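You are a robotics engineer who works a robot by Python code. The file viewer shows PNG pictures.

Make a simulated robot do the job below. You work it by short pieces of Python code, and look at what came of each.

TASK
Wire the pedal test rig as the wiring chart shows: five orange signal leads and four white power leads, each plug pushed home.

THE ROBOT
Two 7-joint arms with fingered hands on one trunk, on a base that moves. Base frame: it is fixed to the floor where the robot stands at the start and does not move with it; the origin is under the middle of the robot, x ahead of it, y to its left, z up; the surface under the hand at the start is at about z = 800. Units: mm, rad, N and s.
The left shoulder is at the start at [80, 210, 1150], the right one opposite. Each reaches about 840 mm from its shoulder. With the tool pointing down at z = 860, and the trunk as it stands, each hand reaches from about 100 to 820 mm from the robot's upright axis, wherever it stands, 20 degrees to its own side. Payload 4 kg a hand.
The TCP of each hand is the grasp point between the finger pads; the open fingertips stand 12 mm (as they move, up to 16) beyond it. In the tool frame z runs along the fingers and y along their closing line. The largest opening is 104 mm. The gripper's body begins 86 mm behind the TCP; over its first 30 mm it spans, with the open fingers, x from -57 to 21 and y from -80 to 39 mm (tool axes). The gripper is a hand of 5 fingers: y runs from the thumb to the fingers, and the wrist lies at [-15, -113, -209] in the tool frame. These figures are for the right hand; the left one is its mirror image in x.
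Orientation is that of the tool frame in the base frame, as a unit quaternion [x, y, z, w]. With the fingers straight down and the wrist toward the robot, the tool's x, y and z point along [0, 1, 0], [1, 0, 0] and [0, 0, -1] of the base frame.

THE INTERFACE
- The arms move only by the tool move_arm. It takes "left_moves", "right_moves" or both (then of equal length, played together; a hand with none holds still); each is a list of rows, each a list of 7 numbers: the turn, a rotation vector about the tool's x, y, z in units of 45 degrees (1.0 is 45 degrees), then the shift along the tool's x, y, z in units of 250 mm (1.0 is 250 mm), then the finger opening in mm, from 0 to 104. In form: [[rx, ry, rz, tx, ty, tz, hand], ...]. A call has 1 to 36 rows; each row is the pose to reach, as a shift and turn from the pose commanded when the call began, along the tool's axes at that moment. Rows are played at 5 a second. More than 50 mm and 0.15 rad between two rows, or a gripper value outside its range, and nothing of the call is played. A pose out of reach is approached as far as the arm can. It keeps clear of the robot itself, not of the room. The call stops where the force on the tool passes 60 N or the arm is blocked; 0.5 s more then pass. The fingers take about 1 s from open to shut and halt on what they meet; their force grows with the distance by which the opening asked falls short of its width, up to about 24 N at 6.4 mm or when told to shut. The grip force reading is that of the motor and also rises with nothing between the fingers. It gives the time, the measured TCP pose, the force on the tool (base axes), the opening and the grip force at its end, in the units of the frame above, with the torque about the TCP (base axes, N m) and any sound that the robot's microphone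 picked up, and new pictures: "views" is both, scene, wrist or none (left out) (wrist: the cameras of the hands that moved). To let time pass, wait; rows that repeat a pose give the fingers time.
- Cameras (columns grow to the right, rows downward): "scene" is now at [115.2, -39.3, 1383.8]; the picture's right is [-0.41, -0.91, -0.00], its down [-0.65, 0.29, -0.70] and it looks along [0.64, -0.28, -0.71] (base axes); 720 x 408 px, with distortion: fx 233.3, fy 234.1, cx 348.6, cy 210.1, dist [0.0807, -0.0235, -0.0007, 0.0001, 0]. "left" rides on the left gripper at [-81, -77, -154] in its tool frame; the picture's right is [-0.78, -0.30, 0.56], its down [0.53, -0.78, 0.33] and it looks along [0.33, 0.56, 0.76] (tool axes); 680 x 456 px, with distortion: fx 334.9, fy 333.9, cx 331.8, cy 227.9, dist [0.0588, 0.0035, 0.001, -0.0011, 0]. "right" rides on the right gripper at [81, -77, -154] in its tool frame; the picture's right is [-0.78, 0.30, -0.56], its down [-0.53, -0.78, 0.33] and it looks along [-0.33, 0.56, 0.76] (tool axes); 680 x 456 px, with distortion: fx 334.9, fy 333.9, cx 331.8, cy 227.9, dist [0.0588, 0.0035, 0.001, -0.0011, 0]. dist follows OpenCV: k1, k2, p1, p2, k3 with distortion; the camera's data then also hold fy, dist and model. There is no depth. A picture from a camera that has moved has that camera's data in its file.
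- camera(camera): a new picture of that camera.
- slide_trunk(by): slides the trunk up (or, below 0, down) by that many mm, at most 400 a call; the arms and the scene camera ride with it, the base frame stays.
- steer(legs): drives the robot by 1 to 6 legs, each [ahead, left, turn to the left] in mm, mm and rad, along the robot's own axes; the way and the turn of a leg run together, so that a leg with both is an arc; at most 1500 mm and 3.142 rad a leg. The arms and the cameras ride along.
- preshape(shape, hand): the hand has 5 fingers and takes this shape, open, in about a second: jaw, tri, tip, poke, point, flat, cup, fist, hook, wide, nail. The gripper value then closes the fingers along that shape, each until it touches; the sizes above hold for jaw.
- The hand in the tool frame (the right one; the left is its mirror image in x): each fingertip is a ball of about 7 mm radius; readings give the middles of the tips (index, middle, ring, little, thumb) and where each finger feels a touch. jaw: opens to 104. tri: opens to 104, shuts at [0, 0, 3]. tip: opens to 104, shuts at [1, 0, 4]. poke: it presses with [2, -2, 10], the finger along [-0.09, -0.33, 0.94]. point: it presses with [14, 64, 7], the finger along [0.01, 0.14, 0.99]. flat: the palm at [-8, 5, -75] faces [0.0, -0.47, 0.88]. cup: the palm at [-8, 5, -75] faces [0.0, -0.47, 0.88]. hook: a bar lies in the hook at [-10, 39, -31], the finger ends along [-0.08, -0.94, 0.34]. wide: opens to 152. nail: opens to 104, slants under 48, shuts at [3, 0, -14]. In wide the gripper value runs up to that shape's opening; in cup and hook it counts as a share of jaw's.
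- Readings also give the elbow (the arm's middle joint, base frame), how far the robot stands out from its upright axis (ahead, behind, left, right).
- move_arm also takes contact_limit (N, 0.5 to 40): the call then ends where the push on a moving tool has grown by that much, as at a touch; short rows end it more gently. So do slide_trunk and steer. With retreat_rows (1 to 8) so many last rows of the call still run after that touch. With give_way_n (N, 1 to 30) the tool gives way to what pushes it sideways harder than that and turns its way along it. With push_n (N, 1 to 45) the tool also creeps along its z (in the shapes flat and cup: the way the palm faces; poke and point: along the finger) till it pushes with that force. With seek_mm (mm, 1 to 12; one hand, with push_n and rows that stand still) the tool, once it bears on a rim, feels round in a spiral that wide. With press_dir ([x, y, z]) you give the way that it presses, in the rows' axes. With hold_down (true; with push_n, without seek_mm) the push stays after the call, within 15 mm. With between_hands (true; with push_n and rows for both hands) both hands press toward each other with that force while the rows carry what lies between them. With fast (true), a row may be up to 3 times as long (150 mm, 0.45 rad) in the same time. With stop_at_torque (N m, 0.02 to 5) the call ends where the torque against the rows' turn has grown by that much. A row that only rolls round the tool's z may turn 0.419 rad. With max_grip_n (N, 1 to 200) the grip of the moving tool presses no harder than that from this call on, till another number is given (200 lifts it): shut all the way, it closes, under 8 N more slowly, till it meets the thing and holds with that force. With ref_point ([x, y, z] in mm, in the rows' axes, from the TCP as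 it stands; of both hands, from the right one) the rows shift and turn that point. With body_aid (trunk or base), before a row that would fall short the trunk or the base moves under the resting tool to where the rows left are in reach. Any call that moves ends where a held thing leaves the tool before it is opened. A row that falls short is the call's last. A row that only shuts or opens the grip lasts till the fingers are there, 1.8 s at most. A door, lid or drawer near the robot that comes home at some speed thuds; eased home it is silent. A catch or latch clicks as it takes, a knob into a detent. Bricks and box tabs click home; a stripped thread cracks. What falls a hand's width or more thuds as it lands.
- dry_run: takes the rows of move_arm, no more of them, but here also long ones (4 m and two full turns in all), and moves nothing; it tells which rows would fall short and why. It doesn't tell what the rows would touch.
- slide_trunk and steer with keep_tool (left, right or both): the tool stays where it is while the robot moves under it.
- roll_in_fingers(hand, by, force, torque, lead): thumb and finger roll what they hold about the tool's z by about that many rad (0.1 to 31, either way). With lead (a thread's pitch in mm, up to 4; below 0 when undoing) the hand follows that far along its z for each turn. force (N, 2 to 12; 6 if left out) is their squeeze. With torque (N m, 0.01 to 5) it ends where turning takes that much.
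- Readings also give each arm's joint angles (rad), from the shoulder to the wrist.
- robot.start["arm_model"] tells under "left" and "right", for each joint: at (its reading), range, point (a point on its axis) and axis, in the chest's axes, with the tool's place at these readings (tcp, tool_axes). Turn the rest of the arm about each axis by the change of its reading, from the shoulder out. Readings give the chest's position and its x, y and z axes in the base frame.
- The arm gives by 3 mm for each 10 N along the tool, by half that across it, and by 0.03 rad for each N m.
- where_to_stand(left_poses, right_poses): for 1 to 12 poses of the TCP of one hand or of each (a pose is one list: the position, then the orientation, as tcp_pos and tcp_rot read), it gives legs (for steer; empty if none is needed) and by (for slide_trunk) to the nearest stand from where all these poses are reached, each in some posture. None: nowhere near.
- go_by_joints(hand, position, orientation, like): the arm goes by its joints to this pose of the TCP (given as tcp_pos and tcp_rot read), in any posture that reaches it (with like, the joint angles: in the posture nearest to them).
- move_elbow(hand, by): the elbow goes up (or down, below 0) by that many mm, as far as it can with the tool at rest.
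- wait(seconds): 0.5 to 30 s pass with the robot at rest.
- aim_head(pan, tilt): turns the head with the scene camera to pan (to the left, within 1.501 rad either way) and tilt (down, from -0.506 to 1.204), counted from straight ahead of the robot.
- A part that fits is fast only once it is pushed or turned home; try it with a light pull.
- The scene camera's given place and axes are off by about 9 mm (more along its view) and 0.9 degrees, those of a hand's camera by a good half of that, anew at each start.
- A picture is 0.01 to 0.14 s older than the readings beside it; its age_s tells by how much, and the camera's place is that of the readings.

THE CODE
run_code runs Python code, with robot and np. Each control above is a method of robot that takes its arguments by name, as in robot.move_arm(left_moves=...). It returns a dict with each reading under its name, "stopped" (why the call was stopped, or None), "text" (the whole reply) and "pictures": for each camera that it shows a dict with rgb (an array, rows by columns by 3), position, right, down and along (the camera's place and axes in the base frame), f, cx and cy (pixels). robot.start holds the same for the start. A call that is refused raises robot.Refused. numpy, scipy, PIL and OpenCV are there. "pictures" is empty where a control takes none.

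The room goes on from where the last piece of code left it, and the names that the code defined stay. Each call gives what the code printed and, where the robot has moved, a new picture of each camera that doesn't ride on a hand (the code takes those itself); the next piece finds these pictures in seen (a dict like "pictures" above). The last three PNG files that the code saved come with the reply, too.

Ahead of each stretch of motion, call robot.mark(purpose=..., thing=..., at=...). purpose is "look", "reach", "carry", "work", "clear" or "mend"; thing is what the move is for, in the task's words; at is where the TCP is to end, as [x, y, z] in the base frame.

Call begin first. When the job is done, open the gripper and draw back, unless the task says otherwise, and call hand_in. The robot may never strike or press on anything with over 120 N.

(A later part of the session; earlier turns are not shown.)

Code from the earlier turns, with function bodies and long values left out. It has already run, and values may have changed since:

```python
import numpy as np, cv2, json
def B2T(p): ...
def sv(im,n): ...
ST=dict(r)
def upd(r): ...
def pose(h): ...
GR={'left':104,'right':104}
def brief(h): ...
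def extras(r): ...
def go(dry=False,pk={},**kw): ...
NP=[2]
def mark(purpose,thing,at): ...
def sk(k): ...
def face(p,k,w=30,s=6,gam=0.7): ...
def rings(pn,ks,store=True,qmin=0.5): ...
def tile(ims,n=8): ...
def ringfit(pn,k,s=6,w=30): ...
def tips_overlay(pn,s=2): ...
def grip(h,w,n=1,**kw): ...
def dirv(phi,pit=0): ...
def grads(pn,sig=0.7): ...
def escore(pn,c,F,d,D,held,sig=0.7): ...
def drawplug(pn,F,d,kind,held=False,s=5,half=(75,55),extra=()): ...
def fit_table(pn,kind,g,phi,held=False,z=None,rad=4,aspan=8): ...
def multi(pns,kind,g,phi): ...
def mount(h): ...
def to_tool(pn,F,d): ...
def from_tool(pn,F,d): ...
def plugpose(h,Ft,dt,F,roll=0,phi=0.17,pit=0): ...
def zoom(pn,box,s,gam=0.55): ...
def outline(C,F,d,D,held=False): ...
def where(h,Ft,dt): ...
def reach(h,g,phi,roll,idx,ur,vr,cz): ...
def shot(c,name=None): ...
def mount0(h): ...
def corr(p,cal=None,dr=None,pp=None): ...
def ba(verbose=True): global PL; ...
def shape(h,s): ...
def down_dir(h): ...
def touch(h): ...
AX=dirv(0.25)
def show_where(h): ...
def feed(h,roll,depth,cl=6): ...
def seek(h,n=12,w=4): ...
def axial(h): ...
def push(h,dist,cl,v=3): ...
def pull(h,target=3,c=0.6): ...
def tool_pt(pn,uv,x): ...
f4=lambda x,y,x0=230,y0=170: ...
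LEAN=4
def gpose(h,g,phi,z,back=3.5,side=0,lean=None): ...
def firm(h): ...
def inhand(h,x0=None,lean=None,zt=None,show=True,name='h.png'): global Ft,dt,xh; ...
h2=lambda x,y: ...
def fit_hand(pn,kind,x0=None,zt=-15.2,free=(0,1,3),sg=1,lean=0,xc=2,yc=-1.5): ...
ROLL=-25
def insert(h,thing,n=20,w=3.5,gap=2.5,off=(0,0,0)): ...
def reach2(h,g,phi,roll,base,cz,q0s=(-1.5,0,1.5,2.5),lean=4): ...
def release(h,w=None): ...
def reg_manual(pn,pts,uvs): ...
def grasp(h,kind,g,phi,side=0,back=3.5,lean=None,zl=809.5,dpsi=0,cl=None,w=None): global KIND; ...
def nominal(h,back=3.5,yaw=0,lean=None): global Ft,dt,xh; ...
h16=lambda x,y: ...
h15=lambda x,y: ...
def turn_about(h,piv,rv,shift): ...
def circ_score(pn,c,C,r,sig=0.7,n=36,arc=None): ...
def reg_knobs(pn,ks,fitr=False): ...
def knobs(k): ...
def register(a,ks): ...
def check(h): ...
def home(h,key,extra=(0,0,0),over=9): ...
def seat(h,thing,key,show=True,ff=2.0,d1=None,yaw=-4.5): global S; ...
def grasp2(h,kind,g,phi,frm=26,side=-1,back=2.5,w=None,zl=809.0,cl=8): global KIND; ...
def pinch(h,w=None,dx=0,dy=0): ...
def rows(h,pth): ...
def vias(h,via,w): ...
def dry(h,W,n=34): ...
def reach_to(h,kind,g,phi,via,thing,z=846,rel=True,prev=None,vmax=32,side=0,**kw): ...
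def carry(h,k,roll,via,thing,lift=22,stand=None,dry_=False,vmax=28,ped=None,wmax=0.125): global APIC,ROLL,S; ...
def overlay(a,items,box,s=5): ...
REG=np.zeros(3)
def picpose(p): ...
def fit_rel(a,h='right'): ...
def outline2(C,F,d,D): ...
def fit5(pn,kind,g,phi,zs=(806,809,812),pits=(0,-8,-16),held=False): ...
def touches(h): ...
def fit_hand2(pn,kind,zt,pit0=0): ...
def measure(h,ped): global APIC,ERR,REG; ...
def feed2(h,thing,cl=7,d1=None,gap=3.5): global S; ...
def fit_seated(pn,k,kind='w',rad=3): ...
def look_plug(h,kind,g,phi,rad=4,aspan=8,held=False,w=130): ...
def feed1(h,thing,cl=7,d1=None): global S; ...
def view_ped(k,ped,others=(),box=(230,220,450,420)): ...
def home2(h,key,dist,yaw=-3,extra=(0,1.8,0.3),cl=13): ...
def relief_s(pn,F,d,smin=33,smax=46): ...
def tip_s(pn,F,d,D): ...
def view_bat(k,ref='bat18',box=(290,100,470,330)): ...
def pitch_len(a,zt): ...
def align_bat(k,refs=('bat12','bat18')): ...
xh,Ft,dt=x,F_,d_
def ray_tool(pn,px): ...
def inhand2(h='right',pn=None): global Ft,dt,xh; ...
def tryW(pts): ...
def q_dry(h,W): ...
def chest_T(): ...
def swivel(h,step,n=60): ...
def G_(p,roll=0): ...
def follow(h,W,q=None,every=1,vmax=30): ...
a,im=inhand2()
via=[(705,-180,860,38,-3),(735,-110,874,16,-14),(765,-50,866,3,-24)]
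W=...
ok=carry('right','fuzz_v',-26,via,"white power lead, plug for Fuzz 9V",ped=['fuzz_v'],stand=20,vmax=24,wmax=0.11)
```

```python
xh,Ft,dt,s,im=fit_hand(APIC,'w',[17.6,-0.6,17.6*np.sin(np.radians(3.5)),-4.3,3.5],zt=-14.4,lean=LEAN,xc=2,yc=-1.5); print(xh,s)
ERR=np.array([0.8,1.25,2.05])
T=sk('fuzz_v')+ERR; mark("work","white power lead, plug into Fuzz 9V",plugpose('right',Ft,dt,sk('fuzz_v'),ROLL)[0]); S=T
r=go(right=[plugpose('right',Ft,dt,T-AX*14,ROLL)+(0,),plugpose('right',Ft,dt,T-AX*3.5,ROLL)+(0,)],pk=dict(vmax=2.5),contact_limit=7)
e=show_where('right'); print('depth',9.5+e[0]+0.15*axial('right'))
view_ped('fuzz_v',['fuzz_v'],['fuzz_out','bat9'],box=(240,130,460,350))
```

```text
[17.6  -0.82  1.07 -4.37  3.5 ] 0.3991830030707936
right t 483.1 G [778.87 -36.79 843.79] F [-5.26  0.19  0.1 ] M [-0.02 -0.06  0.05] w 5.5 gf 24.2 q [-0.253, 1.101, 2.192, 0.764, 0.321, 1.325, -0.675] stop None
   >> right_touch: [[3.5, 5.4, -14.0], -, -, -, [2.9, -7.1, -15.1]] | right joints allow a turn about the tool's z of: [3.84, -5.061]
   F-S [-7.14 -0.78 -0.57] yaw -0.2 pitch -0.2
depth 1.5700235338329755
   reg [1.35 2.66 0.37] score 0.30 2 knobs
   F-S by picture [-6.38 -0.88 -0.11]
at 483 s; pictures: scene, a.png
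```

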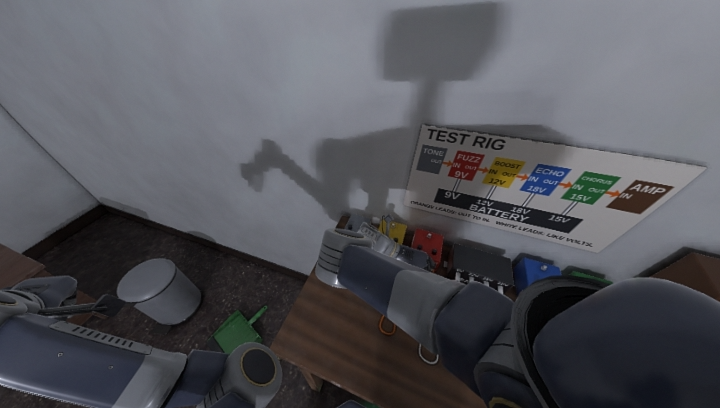

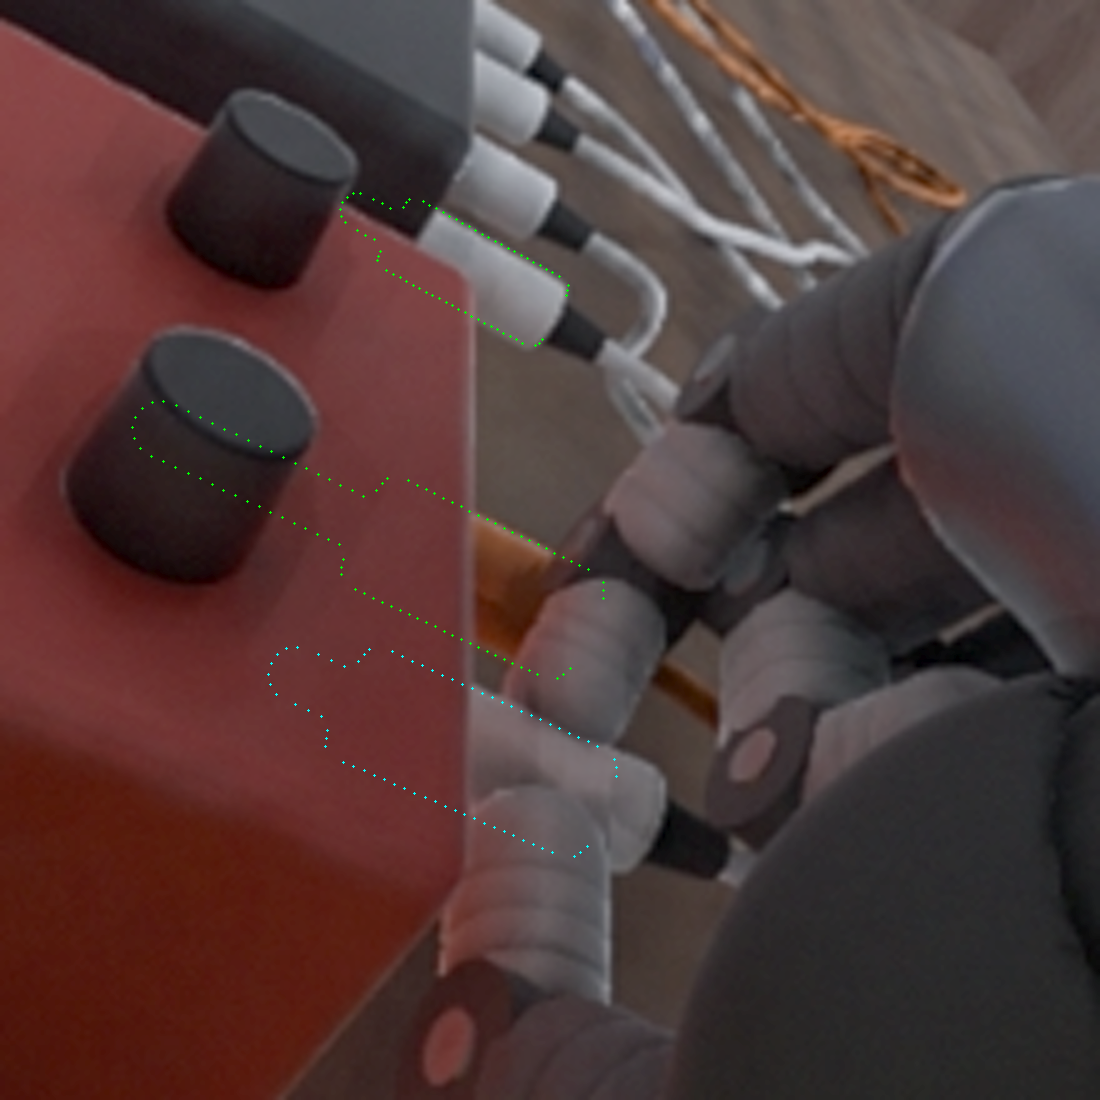

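```python
p0,R0=pose('right')
r=go(right=[(p0+[4.5,0.8,0.3],R0,0)],pk=dict(vmax=2.0),contact_limit=6)
e=show_where('right'); print('depth',9.5+e[0]+0.15*axial('right'))
view_ped('fuzz_v',['fuzz_v'],['fuzz_out','bat9'],box=(240,130,460,350))
```

```text
right t 484.4 G [782.13 -36.17 843.68] F [-9.6  -0.54  0.6 ] M [ 0.04 -0.14  0.07] w 5.4 gf 23.7 q [-0.237, 1.096, 2.185, 0.74, 0.318, 1.337, -0.675] stop None
   >> right_touch: [[3.0, 4.7, -13.8], -, -, -, [2.6, -7.7, -15.5]] | right joints allow a turn about the tool's z of: [3.84, -5.061]
   F-S [-3.89 -0.2  -0.67] yaw -0.4 pitch -0.1
depth 4.17167371534443
   reg [0.89 2.75 1.07] score 0.30 2 knobs
   F-S by picture [-3.54 -1.2  -0.15]
at 484 s; pictures: scene, a.png
```

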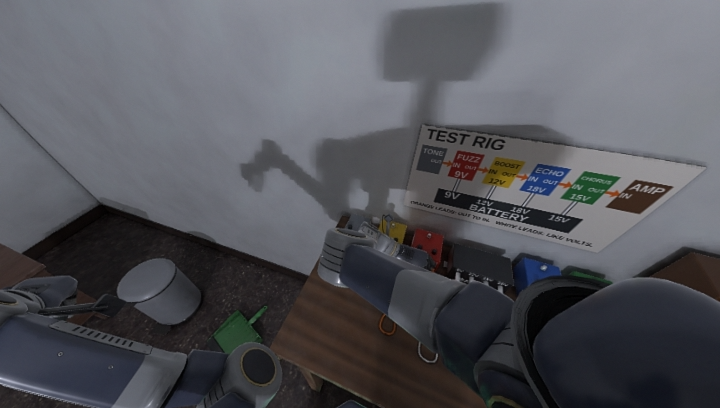

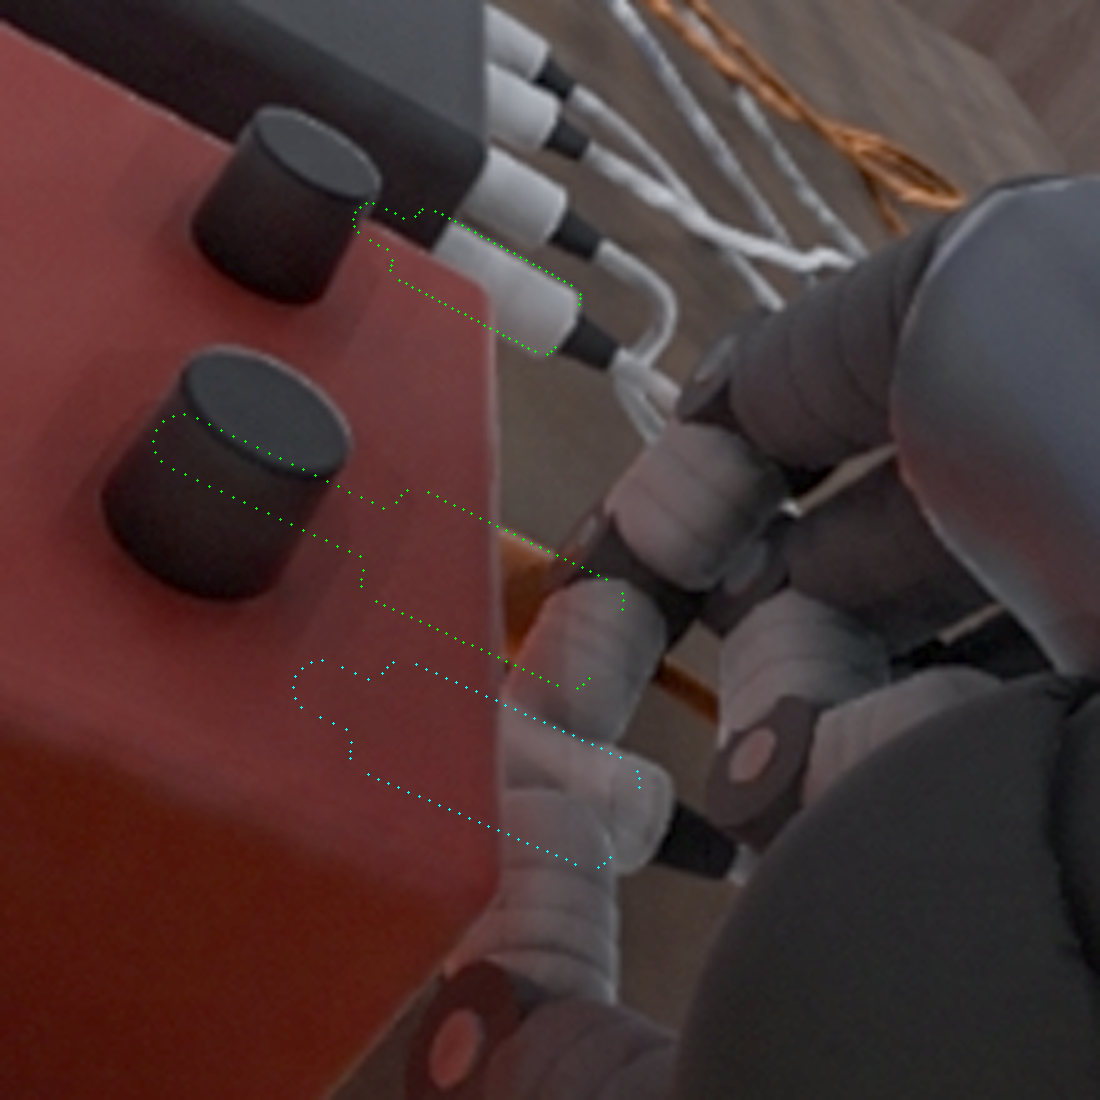

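```python
sn=home2('right','fuzz_v',9.5,yaw=-2.5,extra=(0,1.8,0.2),cl=11)
view_ped('fuzz_v',['fuzz_v'],['fuzz_out','bat9'],box=(240,130,460,350))
```

```text
right t 485.6 G [787.93 -36.27 843.2 ] F [-16.93  -2.64  -0.3 ] M [ 0.01 -0.25  0.1 ] w 5.5 gf 24.0 q [-0.166, 1.08, 2.168, 0.634, 0.316, 1.421, -0.661] stop None
   >> right_touch: [[3.3, 5.0, -13.0], -, -, -, [1.4, -6.1, -15.1]] | right joints allow a turn about the tool's z of: [3.84, -5.236] | heard: snap
   F-S [ 1.89 -1.07 -1.3 ] yaw -2.9 pitch -0.6
SNAP
right t 487.1 G [784.05 -33.96 844.36] F [ 4.1  -2.39 -2.7 ] M [0.03 0.03 0.02] w 5.0 gf 23.9 q [-0.215, 1.094, 2.178, 0.702, 0.326, 1.382, -0.66] stop None
   >> right_touch: [[2.4, 4.7, -12.7], -, -, -, [3.4, -6.4, -13.8]] | right joints allow a turn about the tool's z of: [3.84, -5.061]
   F-S [-1.99  1.43  0.01] yaw -2.3 pitch -0.1
   pull 4.1 N
   reg [1.57 2.45 1.11] score 0.29 2 knobs
   F-S by picture [-1.2   0.37 -0.18]
at 487 s; pictures: scene, a.png
```

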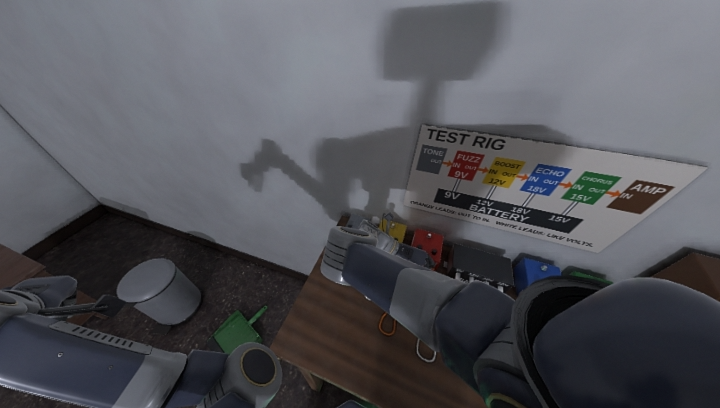

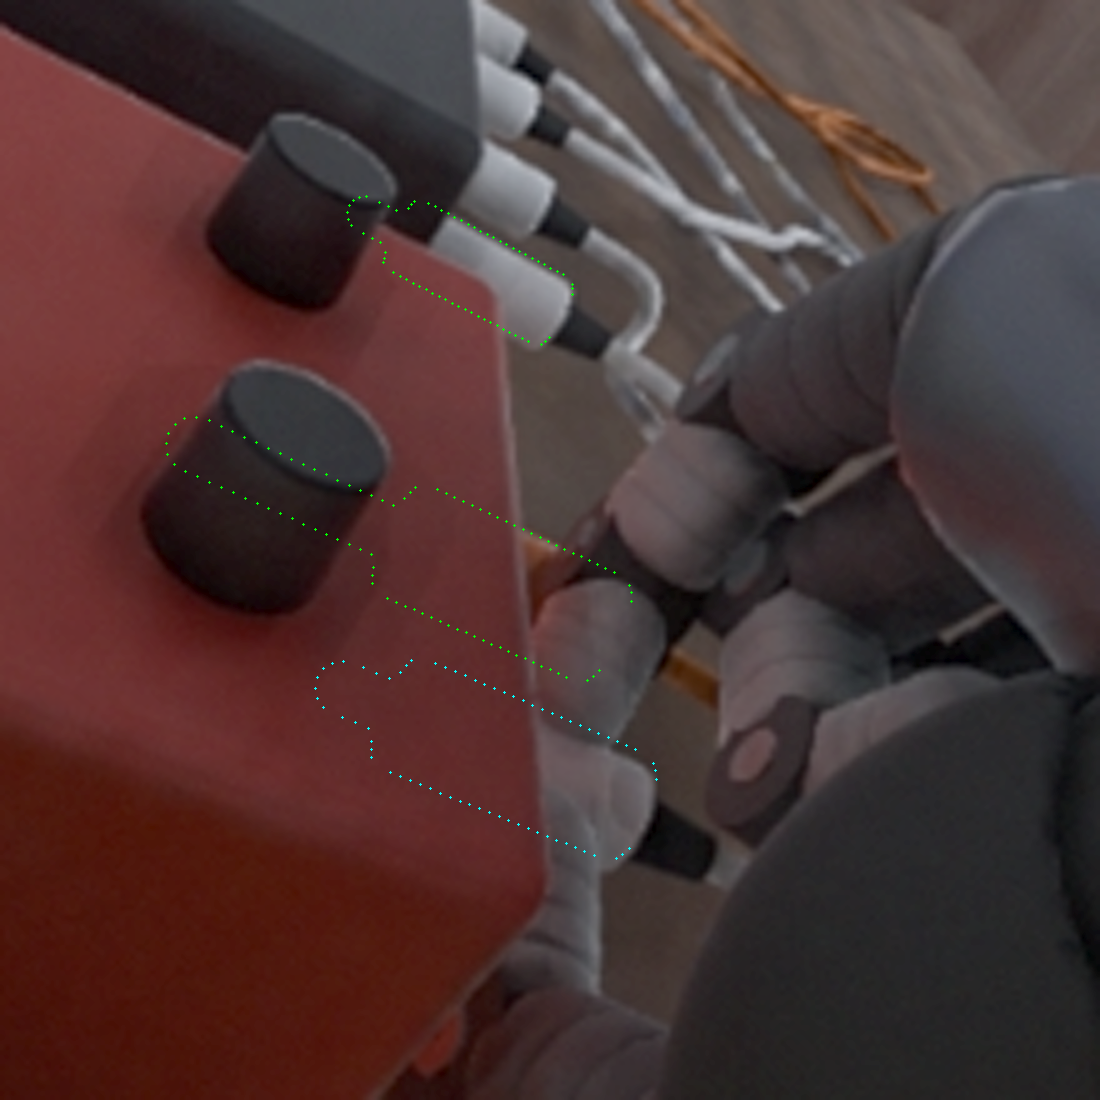

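```python
for q,e,m in swivel('right',-0.12,50)[::5]: print(np.round(q,2),np.round(e),'margin %.2f'%m)
p0,R0=pose('right'); up=(p0-R0[:,2]*22-AX*6,R0,20)
o1b=[(735,60,892,25,-10),(700,190,880,72,0),(690,226,848,88),(690,226,806,88)]
back=[(690,226,835,88),(680,130,885,50,-5),(720,10,872,8,-20),(790,-7.5,843,-4,-24)]
o1a=[(780,0,866,0,-24),(740,90,892,30,-8),(740,200,875,78),(739,218,806,90)]
tone=[(739,218,835,90),(720,220,860,45,12),(730,217,850,5,24),(790,217.5,843,-4,25)]
W=[up]+[G_(p) for p in o1b]
print(q_dry('right',W)); print(q_dry('right',W+[G_(p) for p in back]))
q=follow('right',W+[G_(p) for p in back+o1a+tone],every=4)
```

```text
[-0.23  1.07  2.11  0.7   0.41  1.39 -0.69] [ 531.  131. 1165.] margin 0.46
[-0.29  0.93  1.73  0.7   0.83  1.48 -0.81] [ 503.  117. 1124.] margin 0.53
[-0.29  0.79  1.33  0.7   1.23  1.6  -0.88] [ 489.   87. 1085.] margin 0.41
[-0.2   0.67  0.9   0.7   1.59  1.73 -0.9 ] [ 490.   49. 1057.] margin 0.27
[-0.04  0.59  0.45  0.7   1.92  1.85 -0.88] [ 503.   12. 1041.] margin 0.16
[ 0.15  0.57 -0.01  0.7   2.24  1.94 -0.82] [ 523.  -21. 1037.] margin 0.06
[ 0.34  0.59 -0.46  0.7   2.57  2.02 -0.74] [ 548.  -48. 1041.] margin -0.01
[ 0.49  0.67 -0.89  0.7   2.93  2.06 -0.62] [ 578.  -70. 1056.] margin -0.07
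[ 0.58  0.77 -1.29  0.7   3.33  2.06 -0.48] [ 611.  -82. 1082.] margin -0.47
[ 0.59  0.91 -1.66  0.7   3.75  2.01 -0.35] [ 642.  -80. 1116.] margin -0.89
(True, '16 rows: every row is in reach')
(True, '29 rows: every row is in reach')
[781. -31. 851.] [-0.27  1.05  2.02  0.72  0.53  1.41 -0.73] err 0.0 margin 0.55 elbow [ 520.  132. 1157.]
[749.  26. 887.] [-0.73  1.04  1.86  1.21  0.98  1.19 -1.22] err 0.0 margin 0.71 elbow [ 400.  156. 1154.]
[723.  97. 891.] [-0.99  1.06  1.87  1.42  1.25  0.96 -1.64] err 0.0 margin 0.70 elbow [ 332.  148. 1157.]
[705. 171. 884.] [-1.1   1.07  1.89  1.47  1.51  0.75 -2.11] err 0.0 margin 0.68 elbow [ 304.  140. 1160.]
[690. 226. 834.] [-1.16  0.83  1.76  1.35  1.94  0.7  -2.47] err 0.1 margin 0.54 elbow [ 305.   94. 1100.]
[688. 211. 859.] [-1.21  0.76  1.61  1.39  1.86  0.93 -2.14] err 0.0 margin 0.65 elbow [ 302.   72. 1081.]
[680. 129. 885.] [-1.26  0.88  1.78  1.52  1.55  1.06 -1.77] err 0.0 margin 0.61 elbow [ 281.   92. 1112.]
[697.  47. 880.] [-1.04  0.93  1.84  1.39  1.24  1.2  -1.39] err 0.0 margin 0.73 elbow [ 325.  123. 1123.]
[758.  -2. 857.] [-0.51  0.91  1.67  0.91  1.06  1.45 -1.04] err 0.0 margin 0.56 elbow [ 451.  127. 1116.]
[765.  21. 879.] [-0.6   0.94  1.65  1.03  1.1   1.39 -1.19] err 0.0 margin 0.62 elbow [ 430.  136. 1123.]
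[740.  98. 892.] [-0.91  1.    1.75  1.33  1.29  1.09 -1.57] err 0.0 margin 0.82 elbow [ 353.  143. 1141.]
[740. 166. 886.] [-0.99  1.    1.75  1.37  1.5   0.86 -2.01] err 0.0 margin 0.81 elbow [ 335.  138. 1141.]
[740. 211. 844.] [-0.98  0.82  1.65  1.29  1.96  0.74 -2.47] err 0.1 margin 0.53 elbow [ 343.  106. 1096.]
[737. 218. 844.] [-0.93  0.67  1.38  1.27  2.12  0.94 -2.33] err 0.0 margin 0.67 elbow [ 359.   71. 1062.]
[722. 220. 859.] [-0.88  0.88  1.48  1.18  1.82  1.12 -1.91] err 0.0 margin 0.88 elbow [ 364.  121. 1107.]
[722. 219. 858.] [-0.76  1.04  1.62  1.08  1.66  1.2  -1.53] err 0.0 margin 0.81 elbow [ 391.  153. 1149.]
[732. 217. 849.] [-0.64  1.11  1.71  1.    1.66  1.23 -1.19] err 0.0 margin 0.77 elbow [ 425.  163. 1169.]
[790. 218. 843.] [-0.38  1.12  1.63  0.71  1.61  1.25 -1.  ] err 0.0 margin 0.68 elbow [ 493.  150. 1170.]
at 487 s; pictures: scene
```

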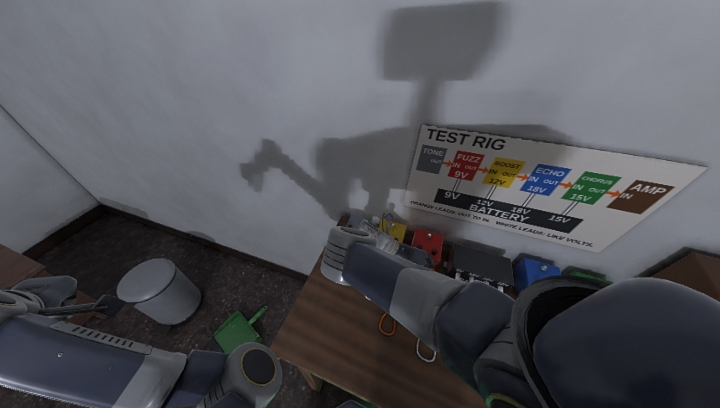

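```python
res=reach_to('right','o',(692,226),88,[(735,60,892,25,-10),(700,190,880,72,0)],"orange signal lead (Tone OUT to Fuzz IN), first plug",z=846,prev="plug in Fuzz 9V",vmax=32,rad=8,aspan=12,w=160,side=-2)
if res: g,ph=res
a='right%d'%(NP[0]-1); sv(zoom(a,(0,0,680,456),2,0.7),'b.png')
x=fit_table(a,'o',(739,219),90,rad=6,held=True); print(x[0]-fit_rel(a)*[1,1,0],x[1:])
```

```text
16 rows: every row is in reach
right fingertips at the last pose, as now bent (base frame): [[732.0, 72.0, 806.0], [718.0, 60.0, 850.0], [711.0, 44.0, 855.0], [707.0, 32.0, 859.0], [713.0, 77.0, 807.0]]
right t 489.4 G [784.02 -33.96 844.34] F [-0.4 -0.5  0.2] M [0.04 0.01 0.  ] w 19.1 gf 0.1 q [-0.208, 1.093, 2.176, 0.691, 0.326, 1.388, -0.66] stop None
   >> left_mean force: [-0.04, -0.2, -0.1] | right_mean force: [0.3, -0.37, 0.06] | right joints allow a turn about the tool's z of: [3.84, -5.061]
   tips [[3.9, 17.4, -14.0], [2.2, -17.3, -14.8]]
right t 493.1 G [687.36 224.87 845.42] F [0.78 0.17 0.6 ] M [ 0.01 -0.01 -0.01] w 22.6 gf 0.1 q [-0.791, 1.452, 2.484, 1.398, 0.094, 0.047, -1.513] stop None
   >> right joints allow a turn about the tool's z of: [5.236, -3.665]
right167 plug [692.96 224.24 806.8 ] phi 87.8 score 0.52 off [-1.59 -1.91 -0.  ]
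[740.7  216.78 806.8 ] (np.float64(89.0165991019305), np.float64(0.5475175122879314))
at 493 s; pictures: scene, a.png, b.png
```

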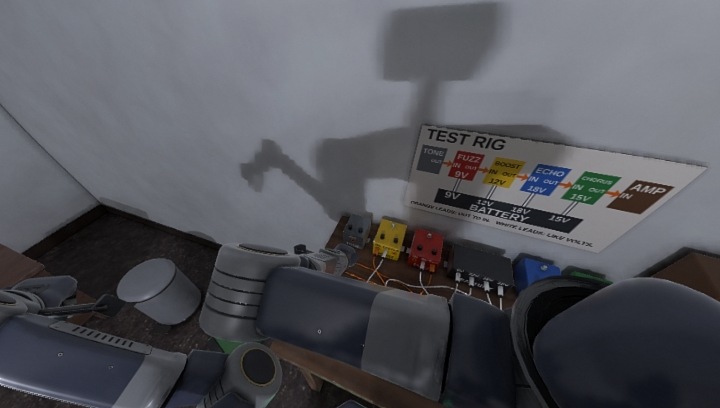

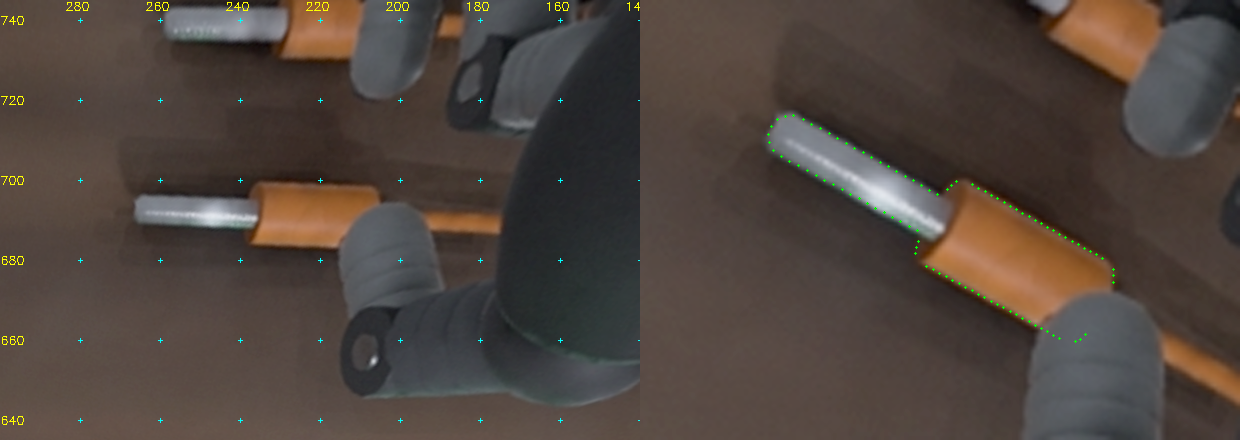

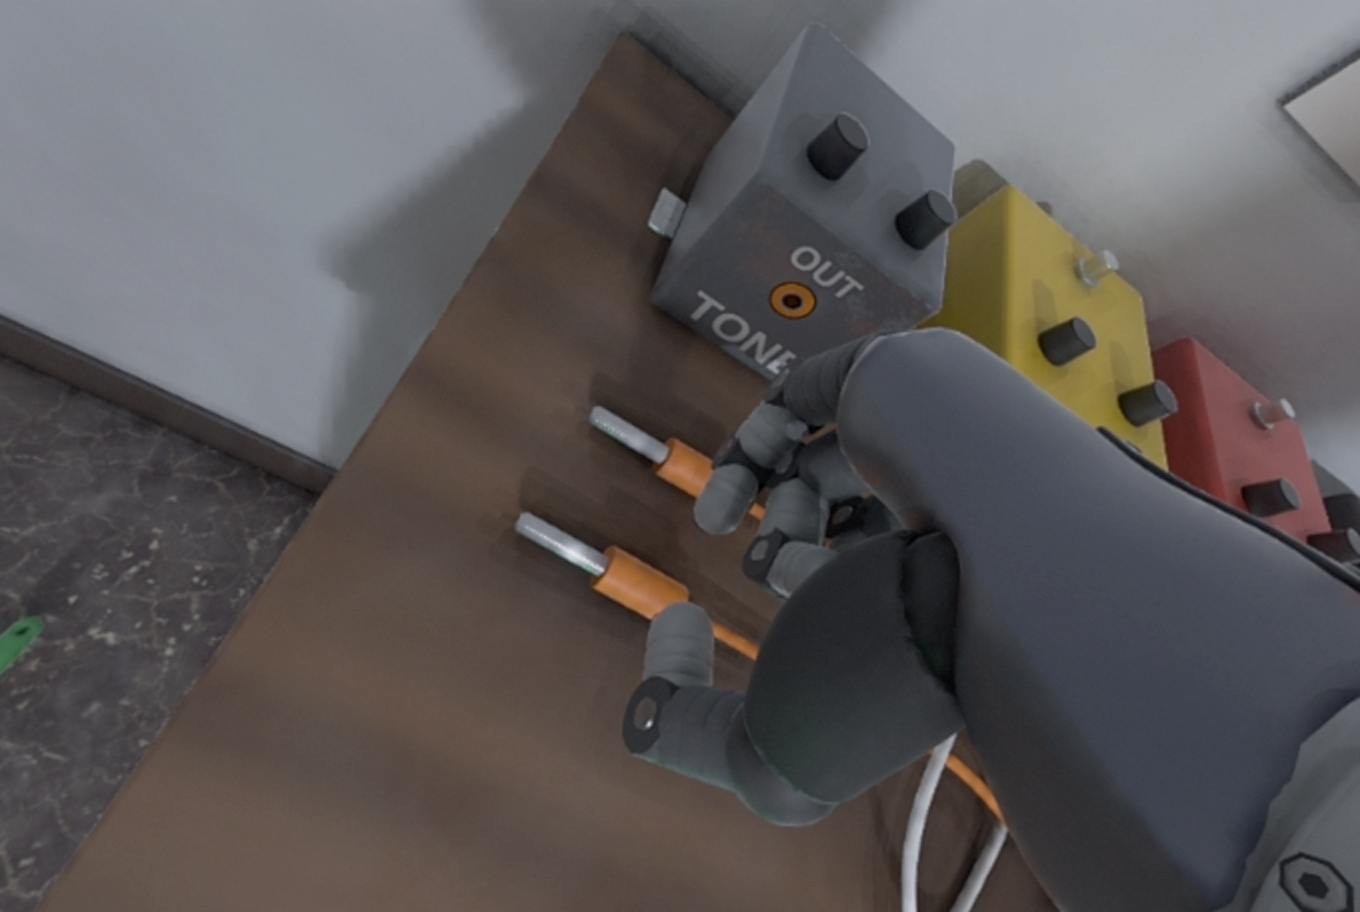

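```python
W=[gpose('right',g,ph,824,2.3,-2.5)+(21,),gpose('right',g,ph,805,2.3,-2.5)+(21,)]
print(q_dry('right',W))
ok=grasp('right','o',g,ph,side=-2.5,back=2.3,cl=8,w=21)
print(ok)
if ok: firm('right')
a,im=inhand2(); sv(im,'h.png')
via=[(680,160,882,55,-3),(700,50,886,15,-15),(742,-4,866,3,-23)]
W=[(pose('right')[0]+[0,0,22],pose('right')[1],0)]+[plugpose('right',Ft,dt,v[:3],v[4],v[3])+(0,) for v in via]+[plugpose('right',Ft,dt,sk('fuzz_in')-AX*42,-24)+(0,)]
go(right=W,pk=dict(vmax=26,wmax=0.12),dry=True)
```

```text
(True, '3 rows: every row is in reach')
right t 495.3 G [690.16 221.38 810.02] F [ 0.2  -0.47  0.6 ] M [0.06 0.   0.01] w 21.9 gf 0.1 q [-0.78, 1.332, 2.468, 1.297, 0.119, 0.051, -1.468] stop None
   >> right joints allow a turn about the tool's z of: [1.92, -3.316]
right t 497.8 G [689.93 221.43 807.82] F [-0.67  0.26  3.1 ] M [ 0.    0.04 -0.02] w 9.0 gf 7.8 q [-0.78, 1.321, 2.466, 1.286, 0.117, 0.045, -1.466] stop None
    ['right_touch: [[2.0, 5.1, -14.3], -, -, -, [2.9, -8.3, -14.2]]'] [[3.4, 11.4, -14.2], [3.1, -12.5, -15.7]]
True
right t 498.4 G [690.34 221.41 807.52] F [-0.03 -0.31  2.6 ] M [ 0.    0.   -0.02] w 8.0 gf 24.4 q [-0.778, 1.321, 2.466, 1.285, 0.117, 0.045, -1.466] stop None
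    ['right_touch: [[3.3, 6.1, -13.8], -, -, -, [3.2, -7.6, -15.7]]'] [[3.8, 9.4, -13.8], [2.6, -12.1, -15.6]]
right168 in hand [18.65  0.02  0.   -0.49  0.  ] L 38.4+29.5 pl -1.2 zt -15.1 score 0.55 tip yaw -3.2 y at pinch -1.3, touch -0.8
18 rows; every row is in reach
right fingertips at the last pose, as now bent (base frame): [[723.0, -176.0, 845.0], [714.0, -144.0, 880.0], [698.0, -136.0, 884.0], [687.0, -130.0, 887.0], [726.0, -155.0, 838.0]]
at 498 s; pictures: scene, h.png
```

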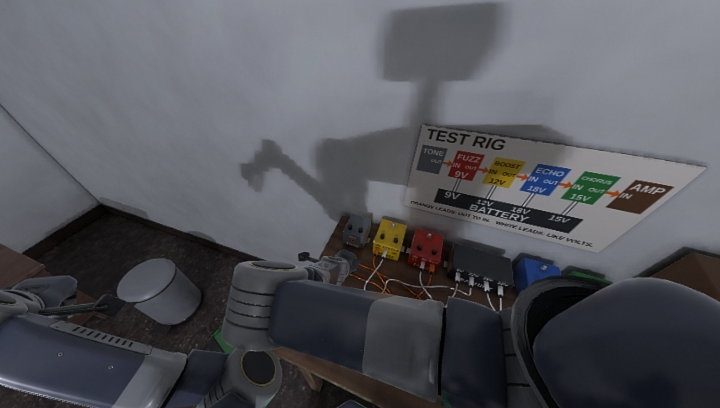

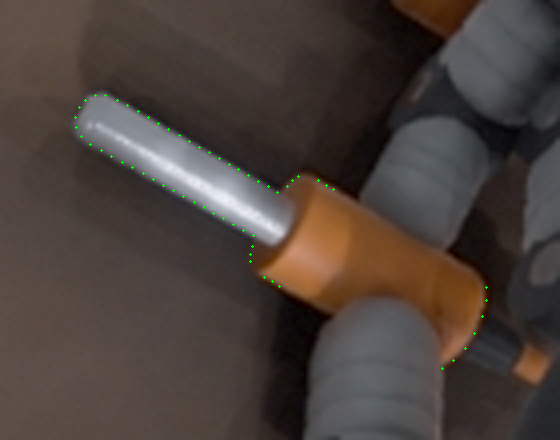

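```python
ok=carry('right','fuzz_in',-24,via,"orange signal lead, plug for Fuzz IN",ped=['fuzz_v'],stand=42,vmax=26,wmax=0.12)
if ok:
    a=APIC; F,dd=from_tool(a,Ft,dt)
    for k,kk in (('fuzz_v','w'),('fuzz_out','o')):
        x,s,e2,los=fit_seated(a,k,kk); print(k,x,s,e2,'REG on e2 %.2f'%(REG@e2))
    sv(overlay(a,[(sk('fuzz_out')+REG,AX,'o',(0,255,0)),(sk('fuzz_v')+REG,AX,'w',(0,255,0)),(sk('fuzz_in')+REG-AX*42,AX,'o',(0,255,255))],(220,110,440,330),5),'a.png')
```

```text
18 rows to play
16 rows: every row is in reach
right fingertips at the last pose, as now bent (base frame): [[772.0, -186.0, 845.0], [763.0, -155.0, 880.0], [747.0, -146.0, 884.0], [735.0, -141.0, 887.0], [775.0, -165.0, 838.0]]
right t 502.4 G [743.59  -8.72 839.95] F [ 0.77 -0.24 -0.8 ] M [-0.01  0.03  0.  ] w 6.8 gf 23.9 q [-0.4, 1.121, 2.197, 0.871, 0.436, 1.314, -0.77] stop None
   >> right_touch: [[3.4, 5.4, -13.1], -, -, -, [1.3, -8.2, -15.0]] | right joints allow a turn about the tool's z of: [4.014, -4.887]
right169 in hand [18.97 -1.09  0.   -3.12  0.  ] L 38.9+29.7 pl 0.2 zt -14.7 score 0.42 tip yaw -4.1 y at pinch -1.6, touch -1.4
   F-S [-40.13  -0.07  -2.67] yaw 2.3 pitch -1.2
   reg [1.74 1.95 2.11] score 0.31 2 knobs
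   camera-reading [ 0.43 -0.94  1.92] ERR [1.31 2.88 0.19]
fuzz_v [ 1.91 -0.3 ] 0.5389776393658889 [-0.    0.54 -0.84] REG on e2 -0.72
fuzz_out [2.24 1.64] 0.33357423609782877 [-0.    0.48 -0.88] REG on e2 -0.93
at 503 s; pictures: scene, r.png, a.png
```

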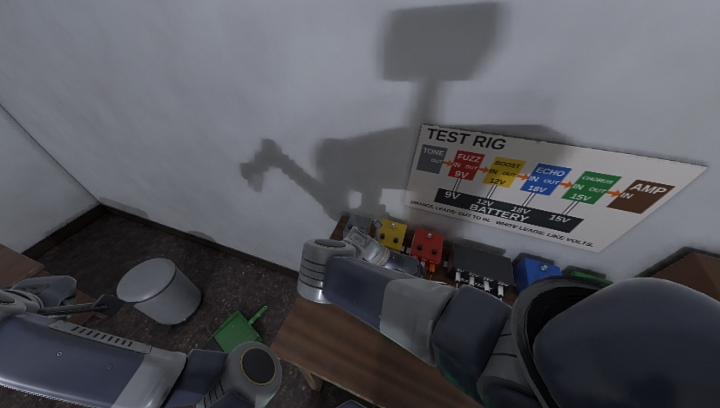

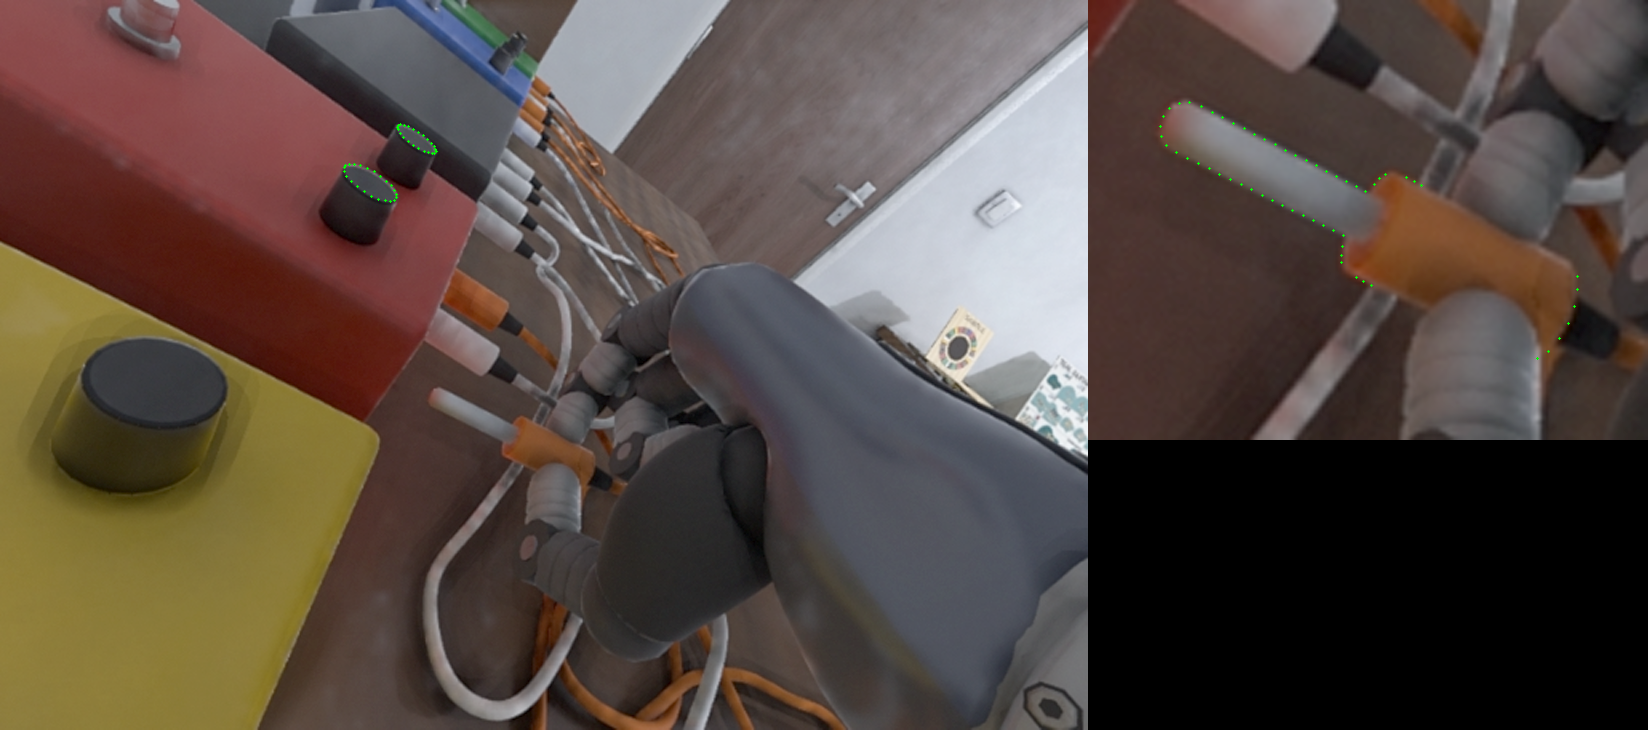

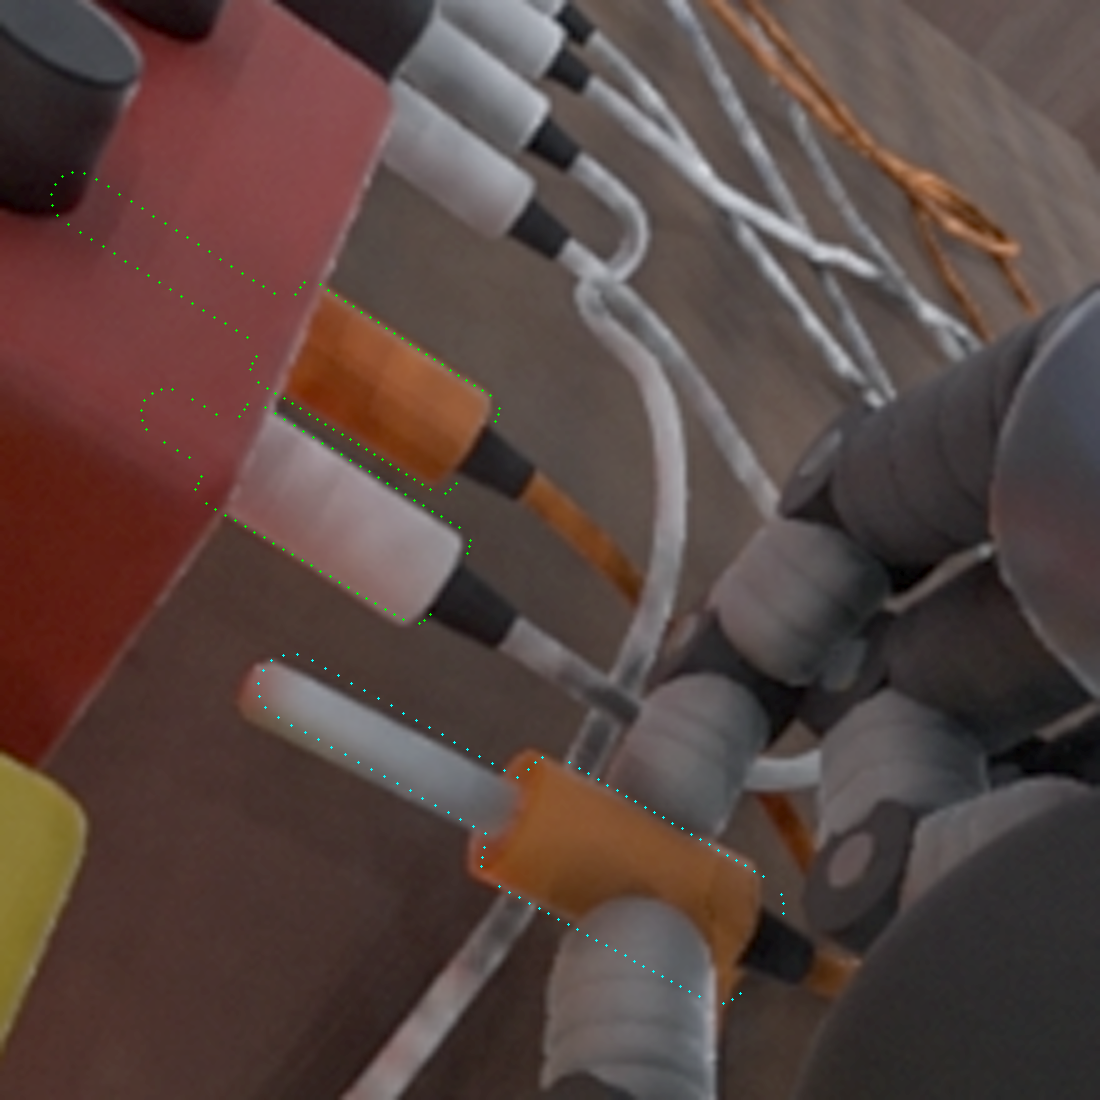

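```python
ERR=np.array([1.0,2.85,0.15])
depth,r=feed1('right',"orange signal lead, plug into Fuzz IN",cl=8)
if depth>8 and not r['stopped']:
    sn=home2('right','fuzz_in',24,yaw=-3.5,extra=(0,1.5,0.0),cl=17)
view_ped('fuzz_in',['fuzz_v'],['fuzz_v','fuzz_out'],box=(220,130,440,350))
```

```text
right t 504.8 G [766.22  -6.02 843.35] F [-5.25 -1.75  0.8 ] M [ 0.04 -0.08 -0.02] w 6.6 gf 24.5 q [-0.298, 1.112, 2.15, 0.742, 0.428, 1.382, -0.744] stop None
   >> right_touch: [[3.2, 6.4, -11.9], -, -, -, [1.7, -7.9, -15.7]] | right joints allow a turn about the tool's z of: [4.014, -5.061]
   F-S [-18.48  -0.91   1.11] yaw 0.2 pitch 0.4
   depth 10.7
right t 507.2 G [787.27  -5.55 842.94] F [-15.51  -5.4    2.4 ] M [ 0.04 -0.2   0.08] w 6.6 gf 23.6 q [-0.148, 1.086, 2.108, 0.536, 0.417, 1.508, -0.705] stop None
   >> right_touch: [[3.0, 6.0, -12.7], -, -, -, [1.5, -7.1, -14.8]] | right joints allow a turn about the tool's z of: [0.349, -4.887] | heard: snap
   F-S [ 2.55 -1.73  0.67] yaw -3.7 pitch 0.3
SNAP
right t 508.8 G [784.56  -5.01 841.68] F [ 7.04 -3.7  -0.7 ] M [0.09 0.09 0.02] w 6.5 gf 23.6 q [-0.199, 1.101, 2.121, 0.614, 0.426, 1.464, -0.717] stop None
   >> right_touch: [[3.0, 6.1, -12.0], -, -, -, [2.1, -7.7, -14.0]] | right joints allow a turn about the tool's z of: [4.014, -5.236]
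   F-S [-0.15 -0.94 -0.54] yaw -3.0 pitch 0.4
   pull 7.0 N
   reg [0.38 2.89 0.2 ] score 0.30 2 knobs
   F-S by picture [ 0.14 -1.09 -0.29]
at 509 s; pictures: scene, a.png
```

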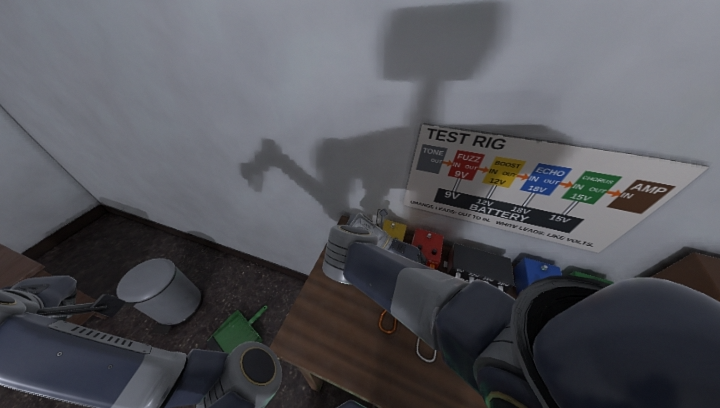

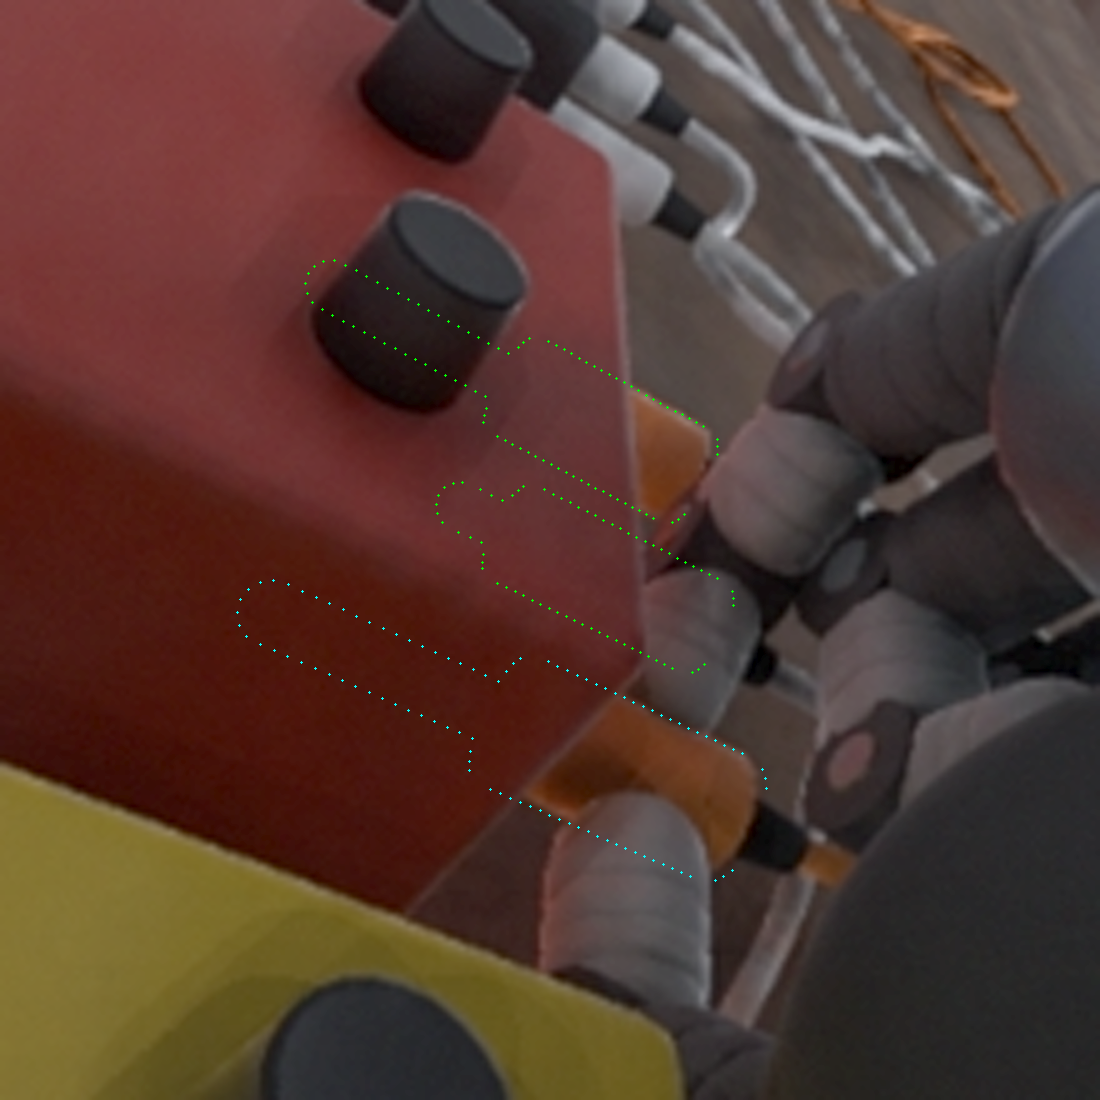

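```python
res=reach_to('right','o',(739,217),89,[(735,80,894,28,-10),(728,190,882,74,0)],"orange signal lead (Tone OUT to Fuzz IN), second plug",z=848,prev="plug in Fuzz IN",vmax=32,rad=10,aspan=16,w=160,side=-4)
if res: g,ph=res
a='right%d'%(NP[0]-1); sv(zoom(a,(0,0,680,456),2,0.7),'b.png')
```

```text
16 rows: every row is in reach
right fingertips at the last pose, as now bent (base frame): [[776.0, 54.0, 807.0], [760.0, 42.0, 852.0], [755.0, 26.0, 857.0], [750.0, 14.0, 862.0], [754.0, 58.0, 810.0]]
right t 511.1 G [784.8   -5.16 841.98] F [ 0.15  0.24 -1.2 ] M [ 0.04 -0.03  0.01] w 21.5 gf 0.1 q [-0.192, 1.1, 2.117, 0.607, 0.426, 1.466, -0.719] stop None
   >> left_mean force: [0.11, -0.03, -0.12] | right_mean force: [0.23, -0.31, -0.08] | right joints allow a turn about the tool's z of: [4.014, -5.236]
   tips [[3.2, 18.2, -13.9], [3.1, -18.1, -14.9]]
right t 514.7 G [731.35 218.66 846.72] F [-0.73  0.05  0.2 ] M [-0.05 -0.   -0.03] w 22.9 gf 0.0 q [-0.641, 1.468, 2.489, 1.349, 0.199, 0.012, -1.761] stop None
   >> right joints allow a turn about the tool's z of: [1.745, -2.967]
right171 plug [740.56 218.71 806.8 ] phi 87.0 score 0.53 off [-0.79 -2.27  0.  ]
at 515 s; pictures: scene, a.png, b.png
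```

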